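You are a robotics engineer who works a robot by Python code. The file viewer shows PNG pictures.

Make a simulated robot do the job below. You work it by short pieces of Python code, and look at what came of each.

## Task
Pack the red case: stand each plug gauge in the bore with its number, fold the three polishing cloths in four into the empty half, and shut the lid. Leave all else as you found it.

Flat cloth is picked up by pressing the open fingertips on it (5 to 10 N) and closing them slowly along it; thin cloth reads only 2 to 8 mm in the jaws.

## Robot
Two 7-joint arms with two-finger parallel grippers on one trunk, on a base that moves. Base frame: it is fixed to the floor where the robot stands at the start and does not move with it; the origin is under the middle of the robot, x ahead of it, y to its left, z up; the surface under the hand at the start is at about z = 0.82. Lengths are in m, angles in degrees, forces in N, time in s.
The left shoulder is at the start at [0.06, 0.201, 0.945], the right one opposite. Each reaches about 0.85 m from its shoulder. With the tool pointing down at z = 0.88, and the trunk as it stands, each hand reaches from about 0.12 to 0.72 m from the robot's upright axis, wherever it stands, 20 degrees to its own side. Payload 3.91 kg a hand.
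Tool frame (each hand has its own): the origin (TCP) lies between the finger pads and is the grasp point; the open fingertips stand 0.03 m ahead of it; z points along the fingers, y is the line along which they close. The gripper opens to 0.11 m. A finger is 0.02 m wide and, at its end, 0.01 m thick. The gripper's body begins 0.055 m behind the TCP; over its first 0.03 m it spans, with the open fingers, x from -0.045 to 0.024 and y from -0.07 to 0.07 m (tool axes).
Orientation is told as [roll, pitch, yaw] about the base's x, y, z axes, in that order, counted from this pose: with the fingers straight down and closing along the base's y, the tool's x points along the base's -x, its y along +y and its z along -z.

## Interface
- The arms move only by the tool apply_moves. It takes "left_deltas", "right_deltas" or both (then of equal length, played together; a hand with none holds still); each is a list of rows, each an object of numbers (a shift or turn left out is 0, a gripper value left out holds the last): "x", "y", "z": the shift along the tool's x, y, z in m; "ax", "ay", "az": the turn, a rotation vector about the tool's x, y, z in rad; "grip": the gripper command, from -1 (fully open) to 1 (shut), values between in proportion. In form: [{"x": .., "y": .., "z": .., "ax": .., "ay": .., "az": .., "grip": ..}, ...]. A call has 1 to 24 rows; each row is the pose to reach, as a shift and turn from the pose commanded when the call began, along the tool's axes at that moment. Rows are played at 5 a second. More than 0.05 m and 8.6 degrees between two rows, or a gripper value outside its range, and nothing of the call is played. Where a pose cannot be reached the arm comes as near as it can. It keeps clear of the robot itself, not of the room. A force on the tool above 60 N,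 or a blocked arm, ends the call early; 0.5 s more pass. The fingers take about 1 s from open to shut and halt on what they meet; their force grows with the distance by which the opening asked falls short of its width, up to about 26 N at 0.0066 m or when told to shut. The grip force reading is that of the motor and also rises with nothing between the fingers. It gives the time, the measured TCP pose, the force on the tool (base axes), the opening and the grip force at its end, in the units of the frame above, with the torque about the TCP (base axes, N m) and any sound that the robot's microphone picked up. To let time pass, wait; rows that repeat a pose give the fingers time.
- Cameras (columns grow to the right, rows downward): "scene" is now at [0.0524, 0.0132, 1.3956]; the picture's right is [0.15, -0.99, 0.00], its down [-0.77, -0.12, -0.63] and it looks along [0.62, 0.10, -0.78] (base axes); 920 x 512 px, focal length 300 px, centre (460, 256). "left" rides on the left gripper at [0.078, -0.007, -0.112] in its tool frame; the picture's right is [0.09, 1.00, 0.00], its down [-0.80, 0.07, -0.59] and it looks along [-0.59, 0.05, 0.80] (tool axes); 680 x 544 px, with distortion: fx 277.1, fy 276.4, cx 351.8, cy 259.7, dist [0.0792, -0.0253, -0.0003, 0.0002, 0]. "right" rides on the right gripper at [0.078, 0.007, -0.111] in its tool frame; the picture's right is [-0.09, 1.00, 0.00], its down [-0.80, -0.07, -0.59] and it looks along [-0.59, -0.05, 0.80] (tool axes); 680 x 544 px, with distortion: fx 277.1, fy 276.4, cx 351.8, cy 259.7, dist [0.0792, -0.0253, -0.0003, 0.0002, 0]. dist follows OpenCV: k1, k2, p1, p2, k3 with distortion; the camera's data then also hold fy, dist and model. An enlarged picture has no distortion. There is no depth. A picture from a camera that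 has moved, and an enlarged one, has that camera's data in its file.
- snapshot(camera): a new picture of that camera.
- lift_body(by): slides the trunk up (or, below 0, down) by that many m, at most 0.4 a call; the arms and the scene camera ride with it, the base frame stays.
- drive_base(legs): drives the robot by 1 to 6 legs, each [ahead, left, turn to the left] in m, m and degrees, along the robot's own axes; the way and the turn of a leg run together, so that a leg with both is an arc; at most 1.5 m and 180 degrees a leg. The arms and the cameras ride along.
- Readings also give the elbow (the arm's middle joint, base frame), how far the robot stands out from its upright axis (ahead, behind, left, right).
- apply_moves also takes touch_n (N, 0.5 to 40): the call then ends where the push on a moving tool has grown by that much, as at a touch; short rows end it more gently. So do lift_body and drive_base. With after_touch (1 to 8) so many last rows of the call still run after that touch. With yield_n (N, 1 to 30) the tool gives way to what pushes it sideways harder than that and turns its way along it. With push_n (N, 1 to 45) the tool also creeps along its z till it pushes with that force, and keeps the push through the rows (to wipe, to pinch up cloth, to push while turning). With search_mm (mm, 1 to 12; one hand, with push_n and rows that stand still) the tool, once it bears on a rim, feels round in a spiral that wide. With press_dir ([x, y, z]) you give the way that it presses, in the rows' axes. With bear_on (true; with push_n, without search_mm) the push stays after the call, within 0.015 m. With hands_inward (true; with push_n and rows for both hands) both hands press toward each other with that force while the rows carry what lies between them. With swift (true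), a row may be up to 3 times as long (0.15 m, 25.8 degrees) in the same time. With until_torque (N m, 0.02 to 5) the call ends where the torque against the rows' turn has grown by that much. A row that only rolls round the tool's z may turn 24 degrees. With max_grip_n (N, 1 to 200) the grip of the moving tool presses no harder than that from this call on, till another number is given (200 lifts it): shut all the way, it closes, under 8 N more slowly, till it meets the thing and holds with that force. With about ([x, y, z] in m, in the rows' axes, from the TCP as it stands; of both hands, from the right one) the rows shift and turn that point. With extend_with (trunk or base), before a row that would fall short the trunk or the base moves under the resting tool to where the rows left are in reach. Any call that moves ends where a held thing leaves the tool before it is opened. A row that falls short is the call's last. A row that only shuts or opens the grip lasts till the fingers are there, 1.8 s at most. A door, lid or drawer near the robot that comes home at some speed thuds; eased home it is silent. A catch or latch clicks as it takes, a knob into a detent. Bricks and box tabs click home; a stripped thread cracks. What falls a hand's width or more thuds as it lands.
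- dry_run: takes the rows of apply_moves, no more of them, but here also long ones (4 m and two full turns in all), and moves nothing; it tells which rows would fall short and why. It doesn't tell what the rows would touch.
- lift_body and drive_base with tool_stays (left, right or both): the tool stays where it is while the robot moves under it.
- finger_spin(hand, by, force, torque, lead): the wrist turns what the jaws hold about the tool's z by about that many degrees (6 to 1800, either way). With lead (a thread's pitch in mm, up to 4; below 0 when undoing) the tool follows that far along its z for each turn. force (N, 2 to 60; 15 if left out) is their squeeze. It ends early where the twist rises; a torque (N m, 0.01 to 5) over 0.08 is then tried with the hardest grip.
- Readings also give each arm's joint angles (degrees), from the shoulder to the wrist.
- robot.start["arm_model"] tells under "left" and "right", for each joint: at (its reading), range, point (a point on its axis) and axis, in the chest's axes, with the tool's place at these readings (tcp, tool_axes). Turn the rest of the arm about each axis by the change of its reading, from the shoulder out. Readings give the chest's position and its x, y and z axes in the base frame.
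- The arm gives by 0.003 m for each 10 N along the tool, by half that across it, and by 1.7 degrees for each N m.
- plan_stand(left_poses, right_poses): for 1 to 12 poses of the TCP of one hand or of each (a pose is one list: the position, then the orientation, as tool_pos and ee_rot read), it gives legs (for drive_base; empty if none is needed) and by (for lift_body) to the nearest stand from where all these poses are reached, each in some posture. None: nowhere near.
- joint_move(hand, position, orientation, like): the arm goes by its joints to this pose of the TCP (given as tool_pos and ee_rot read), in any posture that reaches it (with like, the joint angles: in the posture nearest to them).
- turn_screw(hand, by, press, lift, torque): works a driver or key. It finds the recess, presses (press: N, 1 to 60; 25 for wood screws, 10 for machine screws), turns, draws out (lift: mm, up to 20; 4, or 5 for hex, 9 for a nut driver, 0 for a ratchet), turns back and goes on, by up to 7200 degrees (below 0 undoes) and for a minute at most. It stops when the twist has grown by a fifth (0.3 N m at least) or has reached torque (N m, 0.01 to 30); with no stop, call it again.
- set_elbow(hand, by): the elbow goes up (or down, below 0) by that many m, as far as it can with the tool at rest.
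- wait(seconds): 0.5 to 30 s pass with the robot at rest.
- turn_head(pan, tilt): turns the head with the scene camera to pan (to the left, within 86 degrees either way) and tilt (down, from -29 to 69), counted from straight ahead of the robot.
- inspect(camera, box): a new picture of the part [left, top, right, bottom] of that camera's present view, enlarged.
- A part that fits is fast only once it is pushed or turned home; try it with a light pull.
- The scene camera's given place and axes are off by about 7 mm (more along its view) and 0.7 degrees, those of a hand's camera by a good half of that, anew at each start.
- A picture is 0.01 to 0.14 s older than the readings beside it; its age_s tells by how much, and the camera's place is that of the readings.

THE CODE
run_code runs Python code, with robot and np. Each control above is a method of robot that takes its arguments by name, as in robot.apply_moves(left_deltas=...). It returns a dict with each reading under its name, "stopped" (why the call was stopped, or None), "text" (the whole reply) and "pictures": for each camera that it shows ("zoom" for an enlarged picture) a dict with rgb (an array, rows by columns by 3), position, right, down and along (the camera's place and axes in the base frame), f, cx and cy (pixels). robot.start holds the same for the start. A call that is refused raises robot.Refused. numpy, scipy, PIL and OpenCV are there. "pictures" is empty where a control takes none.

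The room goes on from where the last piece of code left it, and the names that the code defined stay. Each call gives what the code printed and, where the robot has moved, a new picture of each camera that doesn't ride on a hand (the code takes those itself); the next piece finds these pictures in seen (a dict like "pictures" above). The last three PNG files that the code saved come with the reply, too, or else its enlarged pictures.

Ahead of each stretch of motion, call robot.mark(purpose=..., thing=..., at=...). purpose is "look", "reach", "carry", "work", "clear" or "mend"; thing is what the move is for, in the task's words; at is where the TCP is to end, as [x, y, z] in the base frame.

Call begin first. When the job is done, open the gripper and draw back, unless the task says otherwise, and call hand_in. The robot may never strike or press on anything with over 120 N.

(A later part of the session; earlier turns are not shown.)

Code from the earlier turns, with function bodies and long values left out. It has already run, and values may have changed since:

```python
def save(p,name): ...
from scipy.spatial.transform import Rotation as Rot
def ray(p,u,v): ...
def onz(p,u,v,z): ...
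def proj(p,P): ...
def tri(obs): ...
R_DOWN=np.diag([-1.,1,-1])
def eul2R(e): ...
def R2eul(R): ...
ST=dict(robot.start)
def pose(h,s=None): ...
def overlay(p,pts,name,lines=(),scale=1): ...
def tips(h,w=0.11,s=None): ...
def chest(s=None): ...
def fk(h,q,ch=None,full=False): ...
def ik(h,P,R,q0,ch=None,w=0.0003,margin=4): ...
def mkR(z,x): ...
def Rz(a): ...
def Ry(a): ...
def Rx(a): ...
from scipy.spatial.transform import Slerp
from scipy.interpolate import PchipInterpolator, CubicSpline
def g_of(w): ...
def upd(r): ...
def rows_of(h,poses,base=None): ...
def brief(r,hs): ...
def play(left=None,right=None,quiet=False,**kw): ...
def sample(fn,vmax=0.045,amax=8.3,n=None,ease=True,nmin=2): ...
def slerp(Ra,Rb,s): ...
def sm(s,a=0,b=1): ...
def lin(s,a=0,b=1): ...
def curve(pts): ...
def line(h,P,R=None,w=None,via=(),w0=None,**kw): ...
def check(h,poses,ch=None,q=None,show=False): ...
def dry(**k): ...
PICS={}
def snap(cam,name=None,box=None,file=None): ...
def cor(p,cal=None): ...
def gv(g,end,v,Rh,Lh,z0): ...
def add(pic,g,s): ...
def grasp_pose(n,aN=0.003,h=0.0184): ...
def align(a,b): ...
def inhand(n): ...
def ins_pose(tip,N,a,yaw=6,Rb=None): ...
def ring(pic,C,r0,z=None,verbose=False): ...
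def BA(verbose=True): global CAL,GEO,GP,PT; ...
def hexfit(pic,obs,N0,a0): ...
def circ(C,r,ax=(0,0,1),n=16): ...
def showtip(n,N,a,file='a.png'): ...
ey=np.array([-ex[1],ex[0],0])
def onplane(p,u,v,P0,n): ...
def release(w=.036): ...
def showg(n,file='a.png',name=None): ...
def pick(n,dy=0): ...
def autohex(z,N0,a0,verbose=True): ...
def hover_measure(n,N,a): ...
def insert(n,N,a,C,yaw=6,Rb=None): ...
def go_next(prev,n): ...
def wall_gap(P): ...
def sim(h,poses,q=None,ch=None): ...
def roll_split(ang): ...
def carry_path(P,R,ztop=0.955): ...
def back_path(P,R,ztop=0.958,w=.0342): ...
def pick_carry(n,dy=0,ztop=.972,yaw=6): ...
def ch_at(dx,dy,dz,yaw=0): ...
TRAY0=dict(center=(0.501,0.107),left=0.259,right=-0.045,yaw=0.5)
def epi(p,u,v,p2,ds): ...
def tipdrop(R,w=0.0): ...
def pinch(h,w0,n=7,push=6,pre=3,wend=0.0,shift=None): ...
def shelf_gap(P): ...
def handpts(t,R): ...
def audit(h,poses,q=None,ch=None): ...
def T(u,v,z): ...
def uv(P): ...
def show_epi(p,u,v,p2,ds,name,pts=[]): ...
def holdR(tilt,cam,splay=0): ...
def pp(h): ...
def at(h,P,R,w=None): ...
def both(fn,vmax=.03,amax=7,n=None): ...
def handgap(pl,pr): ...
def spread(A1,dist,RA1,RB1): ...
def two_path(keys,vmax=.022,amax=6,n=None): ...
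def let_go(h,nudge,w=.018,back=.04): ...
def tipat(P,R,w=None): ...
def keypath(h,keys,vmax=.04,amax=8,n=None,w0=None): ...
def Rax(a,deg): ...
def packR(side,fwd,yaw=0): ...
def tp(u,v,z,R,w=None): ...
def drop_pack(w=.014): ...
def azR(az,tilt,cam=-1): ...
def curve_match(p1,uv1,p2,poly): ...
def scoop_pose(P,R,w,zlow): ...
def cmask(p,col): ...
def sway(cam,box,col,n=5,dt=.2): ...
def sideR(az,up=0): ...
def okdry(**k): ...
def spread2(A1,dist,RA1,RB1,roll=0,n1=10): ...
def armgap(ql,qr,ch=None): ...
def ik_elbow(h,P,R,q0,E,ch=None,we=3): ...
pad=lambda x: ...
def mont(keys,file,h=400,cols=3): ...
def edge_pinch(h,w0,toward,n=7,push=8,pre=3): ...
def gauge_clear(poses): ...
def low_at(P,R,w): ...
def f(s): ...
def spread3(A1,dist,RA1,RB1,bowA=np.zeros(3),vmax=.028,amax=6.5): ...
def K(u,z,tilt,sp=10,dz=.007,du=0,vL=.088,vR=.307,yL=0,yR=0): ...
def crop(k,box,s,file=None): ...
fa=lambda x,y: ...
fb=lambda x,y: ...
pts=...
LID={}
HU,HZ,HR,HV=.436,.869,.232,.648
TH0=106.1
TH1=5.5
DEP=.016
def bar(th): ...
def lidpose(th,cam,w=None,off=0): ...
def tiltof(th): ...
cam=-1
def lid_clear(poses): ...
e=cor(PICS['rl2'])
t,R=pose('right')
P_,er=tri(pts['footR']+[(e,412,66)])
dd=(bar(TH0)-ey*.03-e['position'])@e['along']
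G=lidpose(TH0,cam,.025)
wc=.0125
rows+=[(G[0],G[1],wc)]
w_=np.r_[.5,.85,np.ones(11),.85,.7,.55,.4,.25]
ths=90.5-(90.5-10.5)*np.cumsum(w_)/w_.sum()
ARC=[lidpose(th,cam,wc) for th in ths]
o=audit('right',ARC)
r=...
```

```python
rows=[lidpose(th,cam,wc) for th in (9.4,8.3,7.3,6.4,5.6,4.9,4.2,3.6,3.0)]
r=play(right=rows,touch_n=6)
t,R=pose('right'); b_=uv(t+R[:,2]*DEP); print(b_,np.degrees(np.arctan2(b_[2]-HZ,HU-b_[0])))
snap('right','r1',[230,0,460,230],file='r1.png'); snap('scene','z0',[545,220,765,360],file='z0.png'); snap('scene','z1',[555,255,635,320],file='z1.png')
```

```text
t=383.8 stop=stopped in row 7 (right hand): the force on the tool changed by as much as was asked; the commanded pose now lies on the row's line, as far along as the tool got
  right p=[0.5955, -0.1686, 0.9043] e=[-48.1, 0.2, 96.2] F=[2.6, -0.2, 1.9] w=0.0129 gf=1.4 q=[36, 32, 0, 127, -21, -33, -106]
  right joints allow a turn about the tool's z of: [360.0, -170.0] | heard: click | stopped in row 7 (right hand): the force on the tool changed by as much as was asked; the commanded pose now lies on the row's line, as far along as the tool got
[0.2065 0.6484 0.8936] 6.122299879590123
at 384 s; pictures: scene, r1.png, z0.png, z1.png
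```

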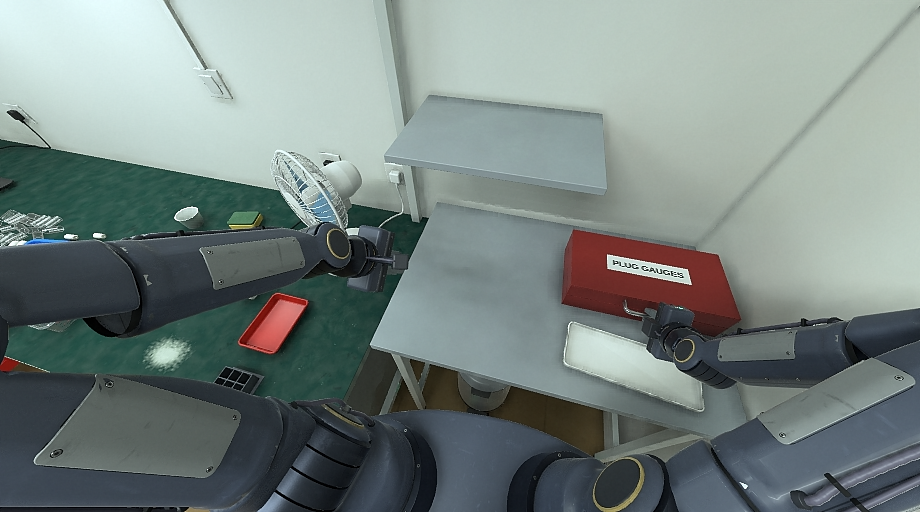

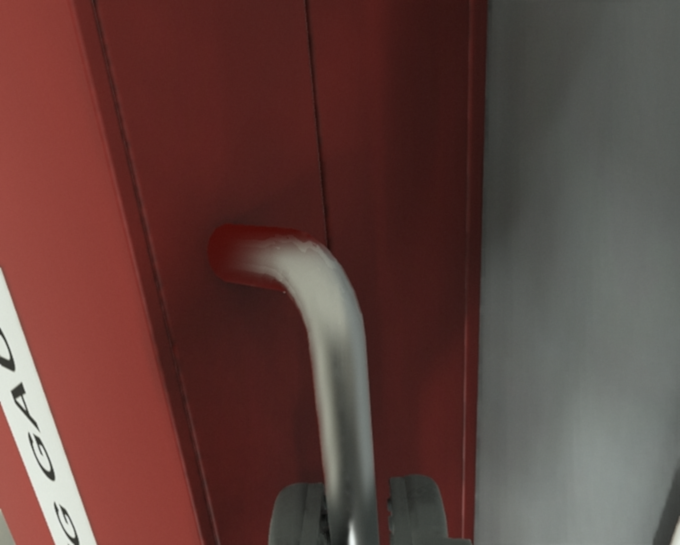

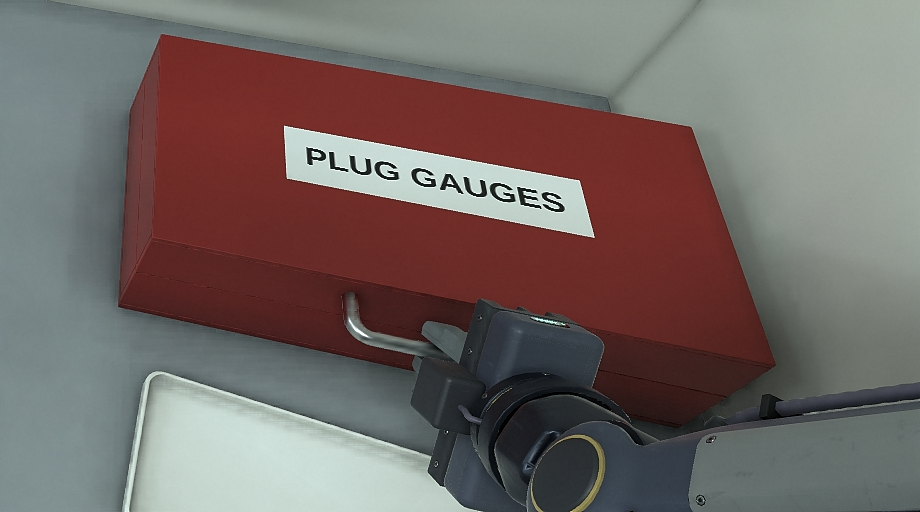

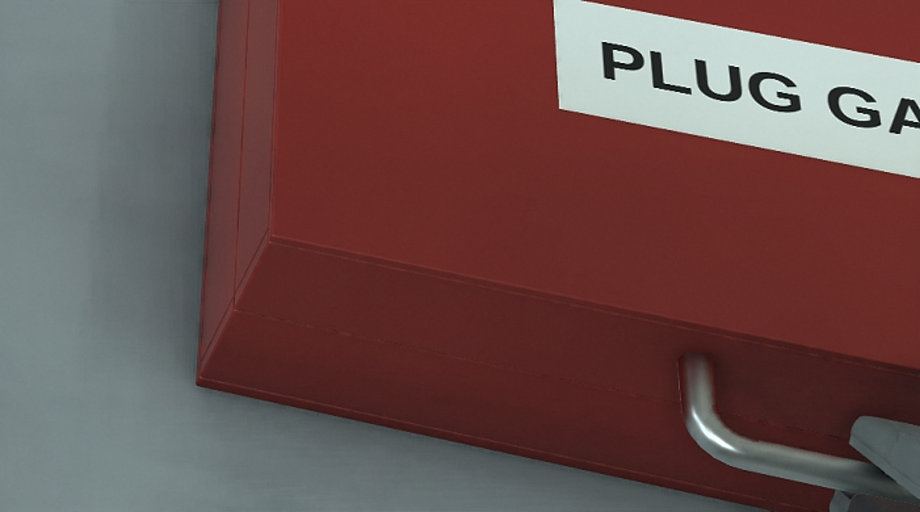

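```python
t,R=pose('right'); RLt=Rz(0.5)@R_DOWN; Prim=np.array([.510,-.005,.854]); w=.022
c0=t+R[:,1]*float(R[:,1]@(bar(TH1+1)-t))*0
out=[(t,R,w),(t-R[:,2]*.004,R,w),(t-R[:,2]*.016,R,w)]
P1=t-R[:,2]*.016
# go on from the drawn-back pose in one flowing path
def keyfrom(p0,keys,vmax=.035,amax=8):
    K_=[p0]+keys; d=np.r_[0,np.cumsum([np.linalg.norm(np.array(b_[0])-a_[0])+.002*np.degrees(Rot.from_matrix(a_[1].T@b_[1]).magnitude())+1e-4 for a_,b_ in zip(K_[:-1],K_[1:])])]; d/=d[-1]
    f=PchipInterpolator(d,np.array([k[0] for k in K_])); S_=Slerp(d,Rot.from_matrix([k[1] for k in K_]))
    return sample(lambda s:(f(min(s,1)),S_(min(s,1)).as_matrix(),w),vmax=vmax,amax=amax)
rest=keyfrom((P1,R),[(t-R[:,2]*.042,slerp(R,RLt,.03)),(np.array([.535,-.11,.935]),slerp(R,RLt,.5)),(np.array([.513,-.025,.905]),slerp(R,RLt,.95)),(Prim+[0,0,.018],RLt)])
PR=out+rest; o=audit('right',PR); print(min(wall_gap(x[3][3]) for x in o),min(armgap(ST['left_joint angles'],x[0]) for x in o))
robot.mark(purpose='clear',thing="the red case's lid",at=[float(x) for x in PR[4][0]])
if okdry(right=PR):
    r=play(right=PR[:5],quiet=True)
    robot.mark(purpose='reach',thing='the tray, to put it back',at=[float(x) for x in Prim])
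    if not r['stopped']: r=play(right=PR[5:])
snap('right','r0',file='r0.png')
```

```text
right n 18 err 0.0002 0.1 shelf arm 0.115 hand 0.176 body z 0.889 step 20 end q [  -1.   39.   -3.  118.  140.  -29. -133.] elbow [ 0.41 -0.12  1.35] wrist [ 0.51 -0.01  1.08]
0.18144270661276585 0.4027815833426032
t=388.8 stop=None
  right p=[0.5096, -0.0041, 0.8724] e=[0.2, 0.1, 0.5] F=[0.2, -0.6, -0.1] w=0.0218 gf=0.0 q=[-2, 39, -4, 118, 141, -28, -134]
  right joints allow a turn about the tool's z of: [320.0, -60.0]
at 389 s; pictures: scene, r0.png
```

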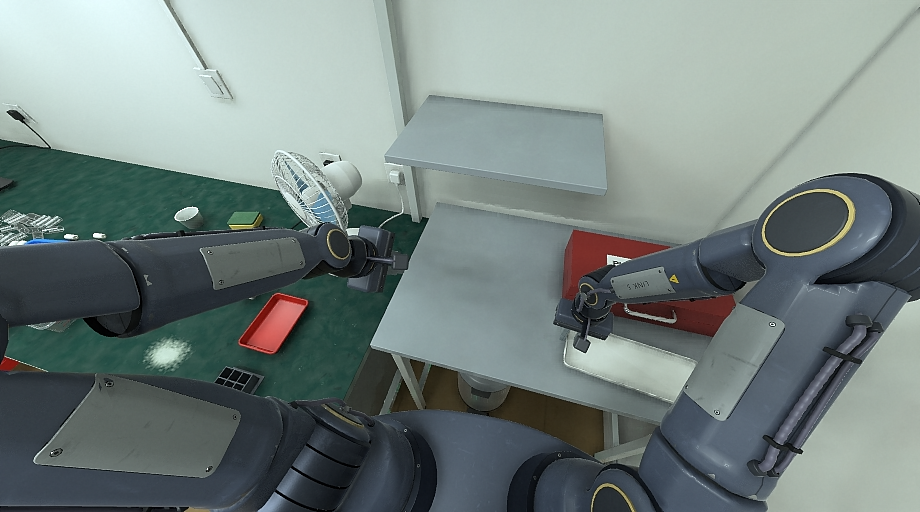

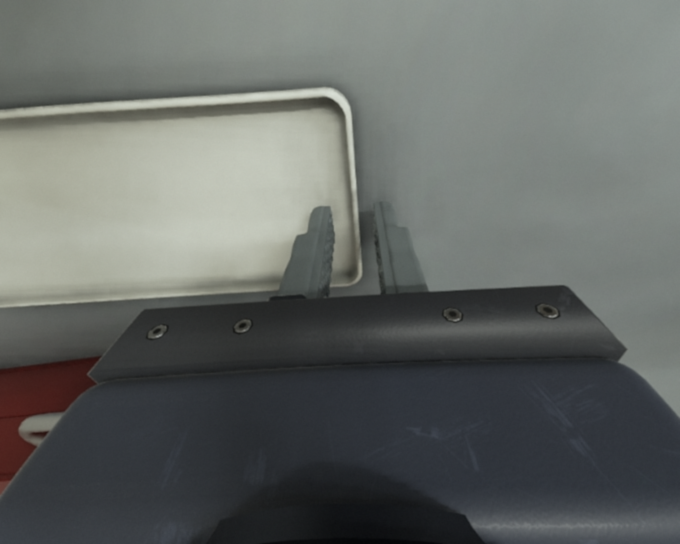

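```python
Pend=np.array([.501,.264,.854]); w=.022
dn=[(Prim+[0,0,.008],RLt,w),(Prim+[0,0,.001],RLt,w)]
ww=np.r_[.25,.5,.8,np.ones(8),.8,.55,.3]; ss=np.cumsum(ww)/ww.sum()
PR=dn+[(Prim+(Pend-Prim)*s,RLt,w) for s in ss]
tL,RL=pose('left'); L1=tL+np.array([-.005,.06,.0])
n=len(PR); PL=[(tL+(L1-tL)*min((i+1)/8,1),RL,.018+(.11-.018)*min((i+1)/8,1)) for i in range(n)]
oL=audit('left',PL); oR=audit('right',PR)
print(handgap(PL,PR),handgap([(tL,RL)]*n,PR),min(armgap(a[0],b[0]) for a,b in zip(oL,oR)),okdry(left=PL,right=PR), g_of(.11))
```

```text
left n 16 err 0.0001 0.0 shelf arm 0.247 hand 0.154 body z 1.061 step 4 end q [-111.    2. -127.  128.   20.   21.   42.] elbow [0.07 0.42 1.43] wrist [0.31 0.48 1.23]
right n 16 err 0.0000 0.0 shelf arm 0.104 hand 0.206 body z 0.909 step 4 end q [ -30.   65.    3.   88.  150.  -42. -113.] elbow [0.42 0.07 1.29] wrist [0.5  0.26 1.06]
0.12987045042284268 0.09749028754312344 0.331361728265071 True -1.0
at 389 s; pictures: scene
```

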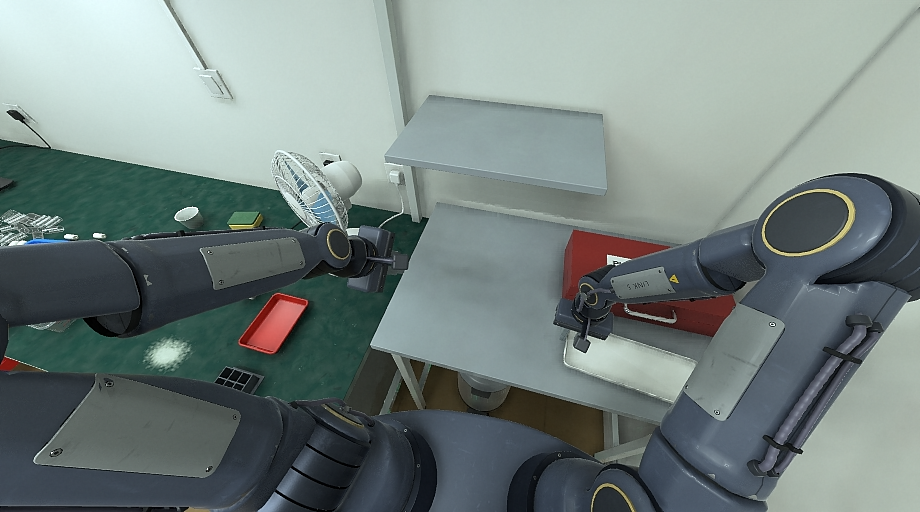

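```python
robot.mark(purpose='carry',thing='the tray, back to its place',at=[float(x) for x in Pend])
if okdry(right=PR): r=play(right=PR)
snap('scene','ztr2',[440,270,620,390],file='z0.png'); snap('right','r0',file='r0.png')
```

```text
t=392.5 stop=None
  right p=[0.5009, 0.2647, 0.8533] e=[-0.4, 0.0, 0.5] F=[0.5, -0.9, 1.4] w=0.0220 gf=0.3 q=[-26, 65, 8, 88, 142, -45, -107]
  right joints allow a turn about the tool's z of: [290.0, -80.0]
at 393 s; pictures: scene, z0.png, r0.png
```

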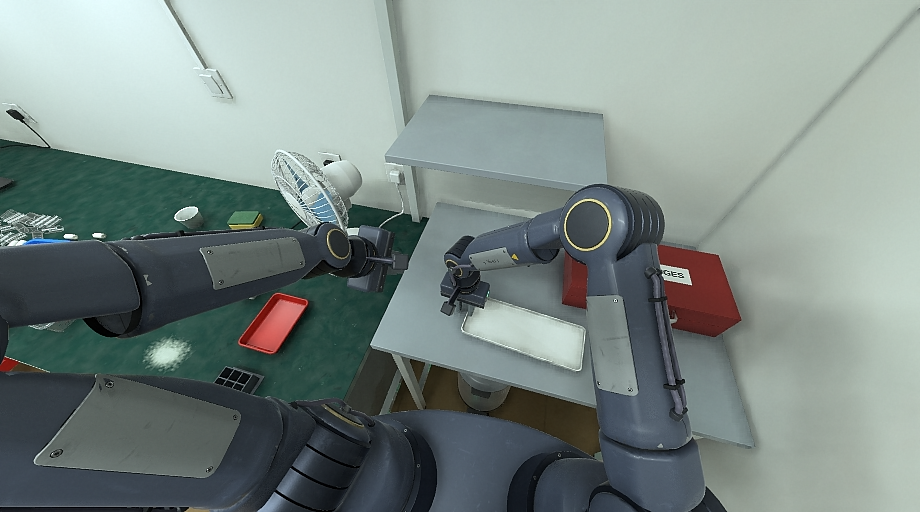

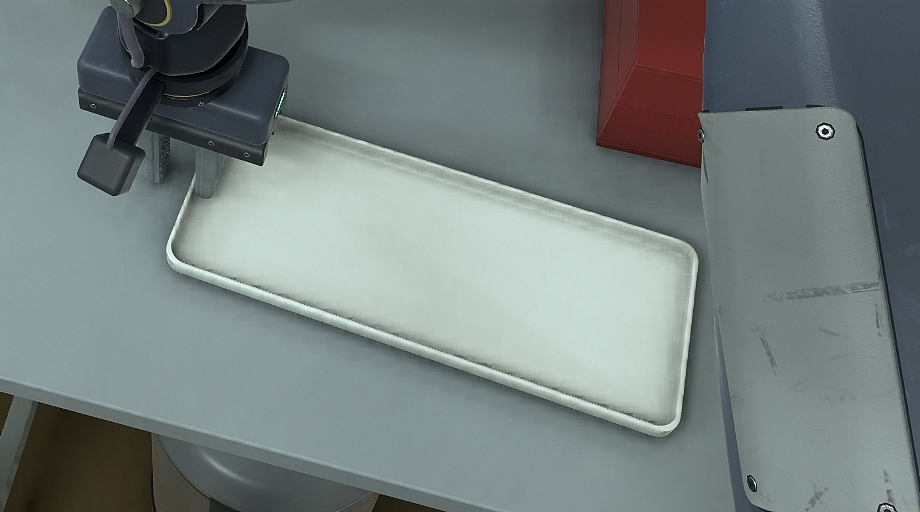

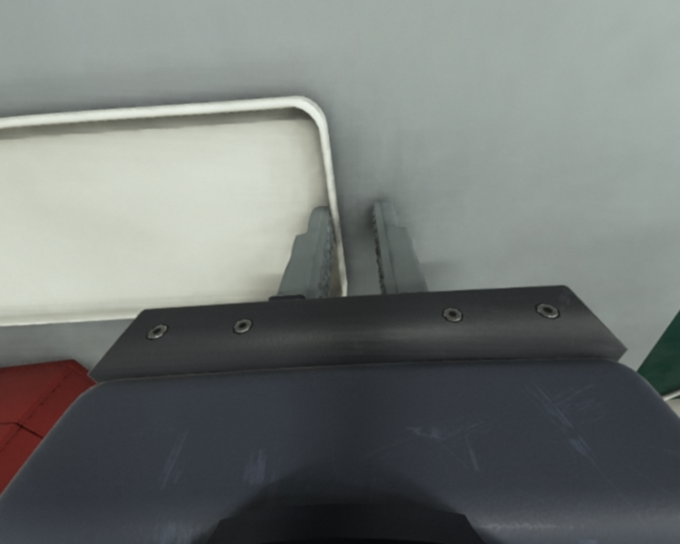

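```python
z=cor(PICS['ztr2'])
Q={nm:onz(z,*px,.830) for nm,px in dict(l=(175,232),r1=(695,270),r2=(680,410),f1=(300,122),f2=(680,241),n1=(195,268),n2=(645,425)).items()}
for k,v in Q.items(): print(k,np.round(v,4))
cx=np.mean([Q[k][0] for k in('f1','f2','n1','n2')]); cy=(Q['l'][1]+(Q['r1'][1]+Q['r2'][1])/2)/2; print('centre',cx,cy,TRAY0)
if abs(cx-.501)<.012 and abs(cy-.107)<.012:
    t,R=pose('right'); w=.022
    kR=[(t+[0,-.006,.004],RLt,w),(t+[0,-.007,.03],RLt,w),(t+[-.025,-.05,.085],RLt,.06),(np.array([.44,.11,.985]),RLt,.11)]
    PR=keypath('right',kR,vmax=.03); PR=[(t+[0,-.005,.001],RLt,w)]+[(p[0]+np.array([0,0,0]),p[1],p[2]) for p in PR if p[0][2]>t[2]+.003]
    tL,RL=pose('left'); n=len(PR); PL=[(tL,RL,.018+(.11-.018)*min((i+1)/6,1)) for i in range(n)]
    audit('right',PR); print([(np.round(p[0],3).tolist(),round(p[2],3)) for p in PR[:4]])
    robot.mark(purpose='clear',thing='the tray',at=[float(x) for x in PR[-1][0]])
    if okdry(left=PL,right=PR): r=play(left=PL,right=PR)
    snap('scene','zend',[420,190,780,420],file='z0.png')
```

```text
l [0.4594 0.2544 0.83  ]
r1 [ 0.5464 -0.0432  0.83  ]
r2 [ 0.4589 -0.045   0.83  ]
f1 [0.56  0.206 0.83 ]
f2 [ 0.5623 -0.0327  0.83  ]
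n1 [0.4419 0.2351 0.83  ]
n2 [ 0.4437 -0.028   0.83  ]
centre 0.5019683507097712 0.10514331569380775 {'center': (0.501, 0.107), 'left': 0.259, 'right': -0.045, 'yaw': 0.5}
right n 10 err 0.0000 0.0 shelf arm 0.091 hand 0.149 body z 0.909 step 5 end q [ -17.   28.   13.  119.  147.  -48. -115.] elbow [ 0.34 -0.1   1.4 ] wrist [0.44 0.11 1.19]
[([0.501, 0.26, 0.854], 0.022), ([0.501, 0.258, 0.867], 0.022), ([0.499, 0.255, 0.895], 0.029), ([0.49, 0.239, 0.917], 0.043)]
t=395.5 stop=None
  left p=[0.4313, 0.3938, 1.0636] e=[-36.6, 7.9, 90.2] F=[0.4, -0.7, 0.3] w=0.1100 gf=0.0 q=[-111, 4, -114, 133, 9, 15, 64]
  right p=[0.4412, 0.1078, 0.9836] e=[0.3, -0.2, 0.6] F=[0.1, -0.8, -0.1] w=0.1100 gf=0.1 q=[-13, 28, 17, 120, 145, -48, -113]
  left joints allow a turn about the tool's z of: [250.0, -160.0] | right joints allow a turn about the tool's z of: [300.0, -90.0]
at 396 s; pictures: scene, z0.png
```

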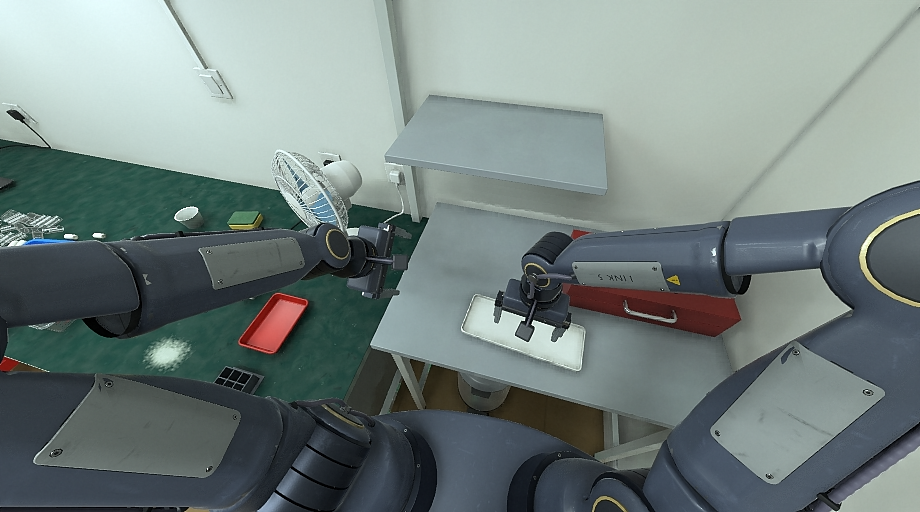

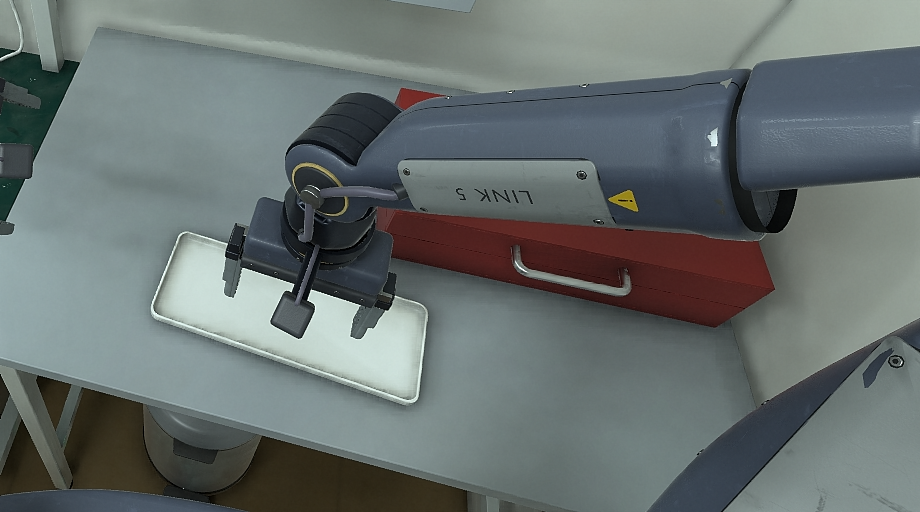

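```python
save(PICS['S0'],'c1.png'); save(PICS['S8'],'c2.png'); snap('scene','Send',file='c3.png')
```

```text
at 396 s; pictures: c1.png, c2.png, c3.png
```

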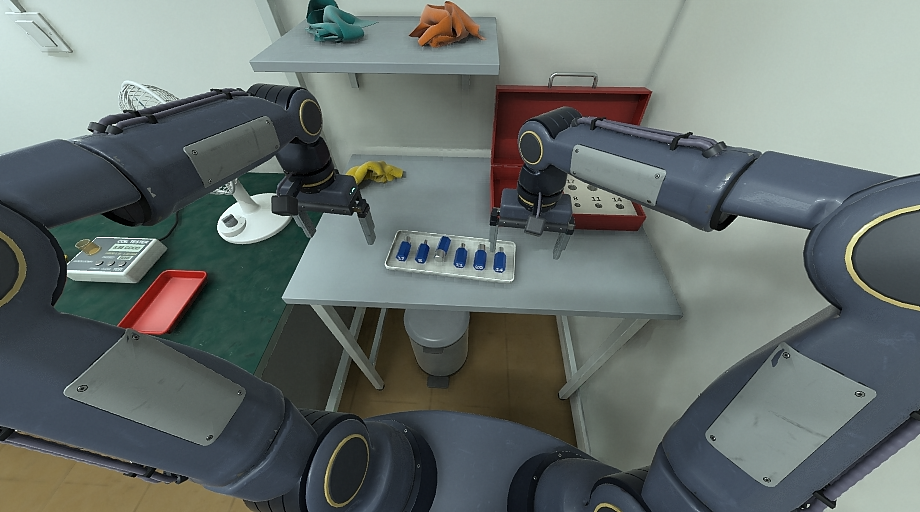

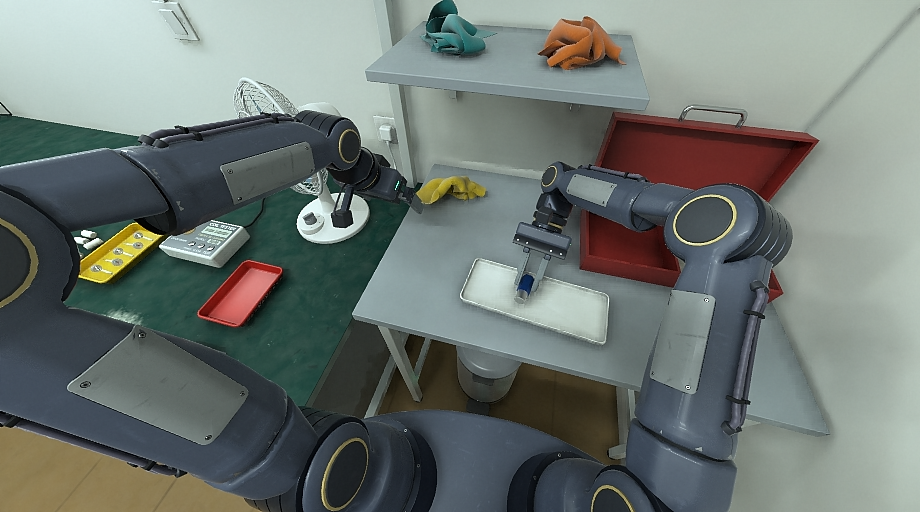

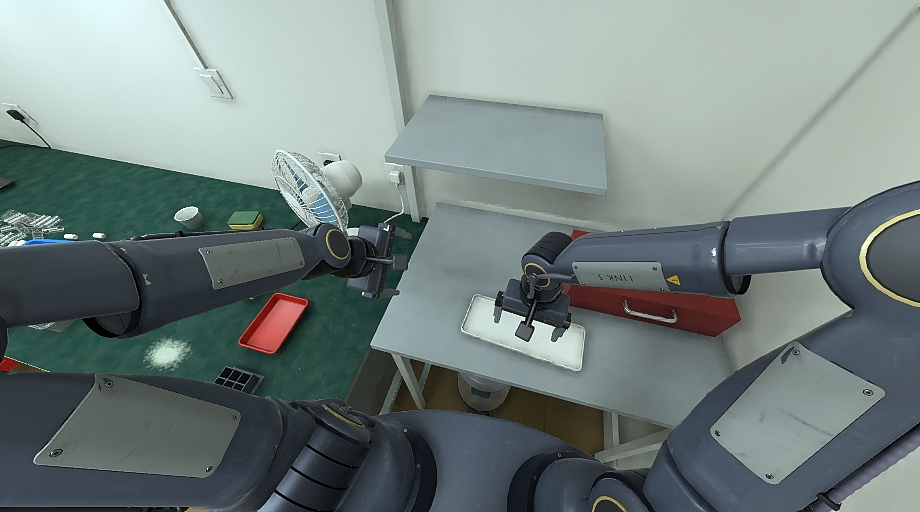

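Request:
hand_in()

```text
Handed in.
```

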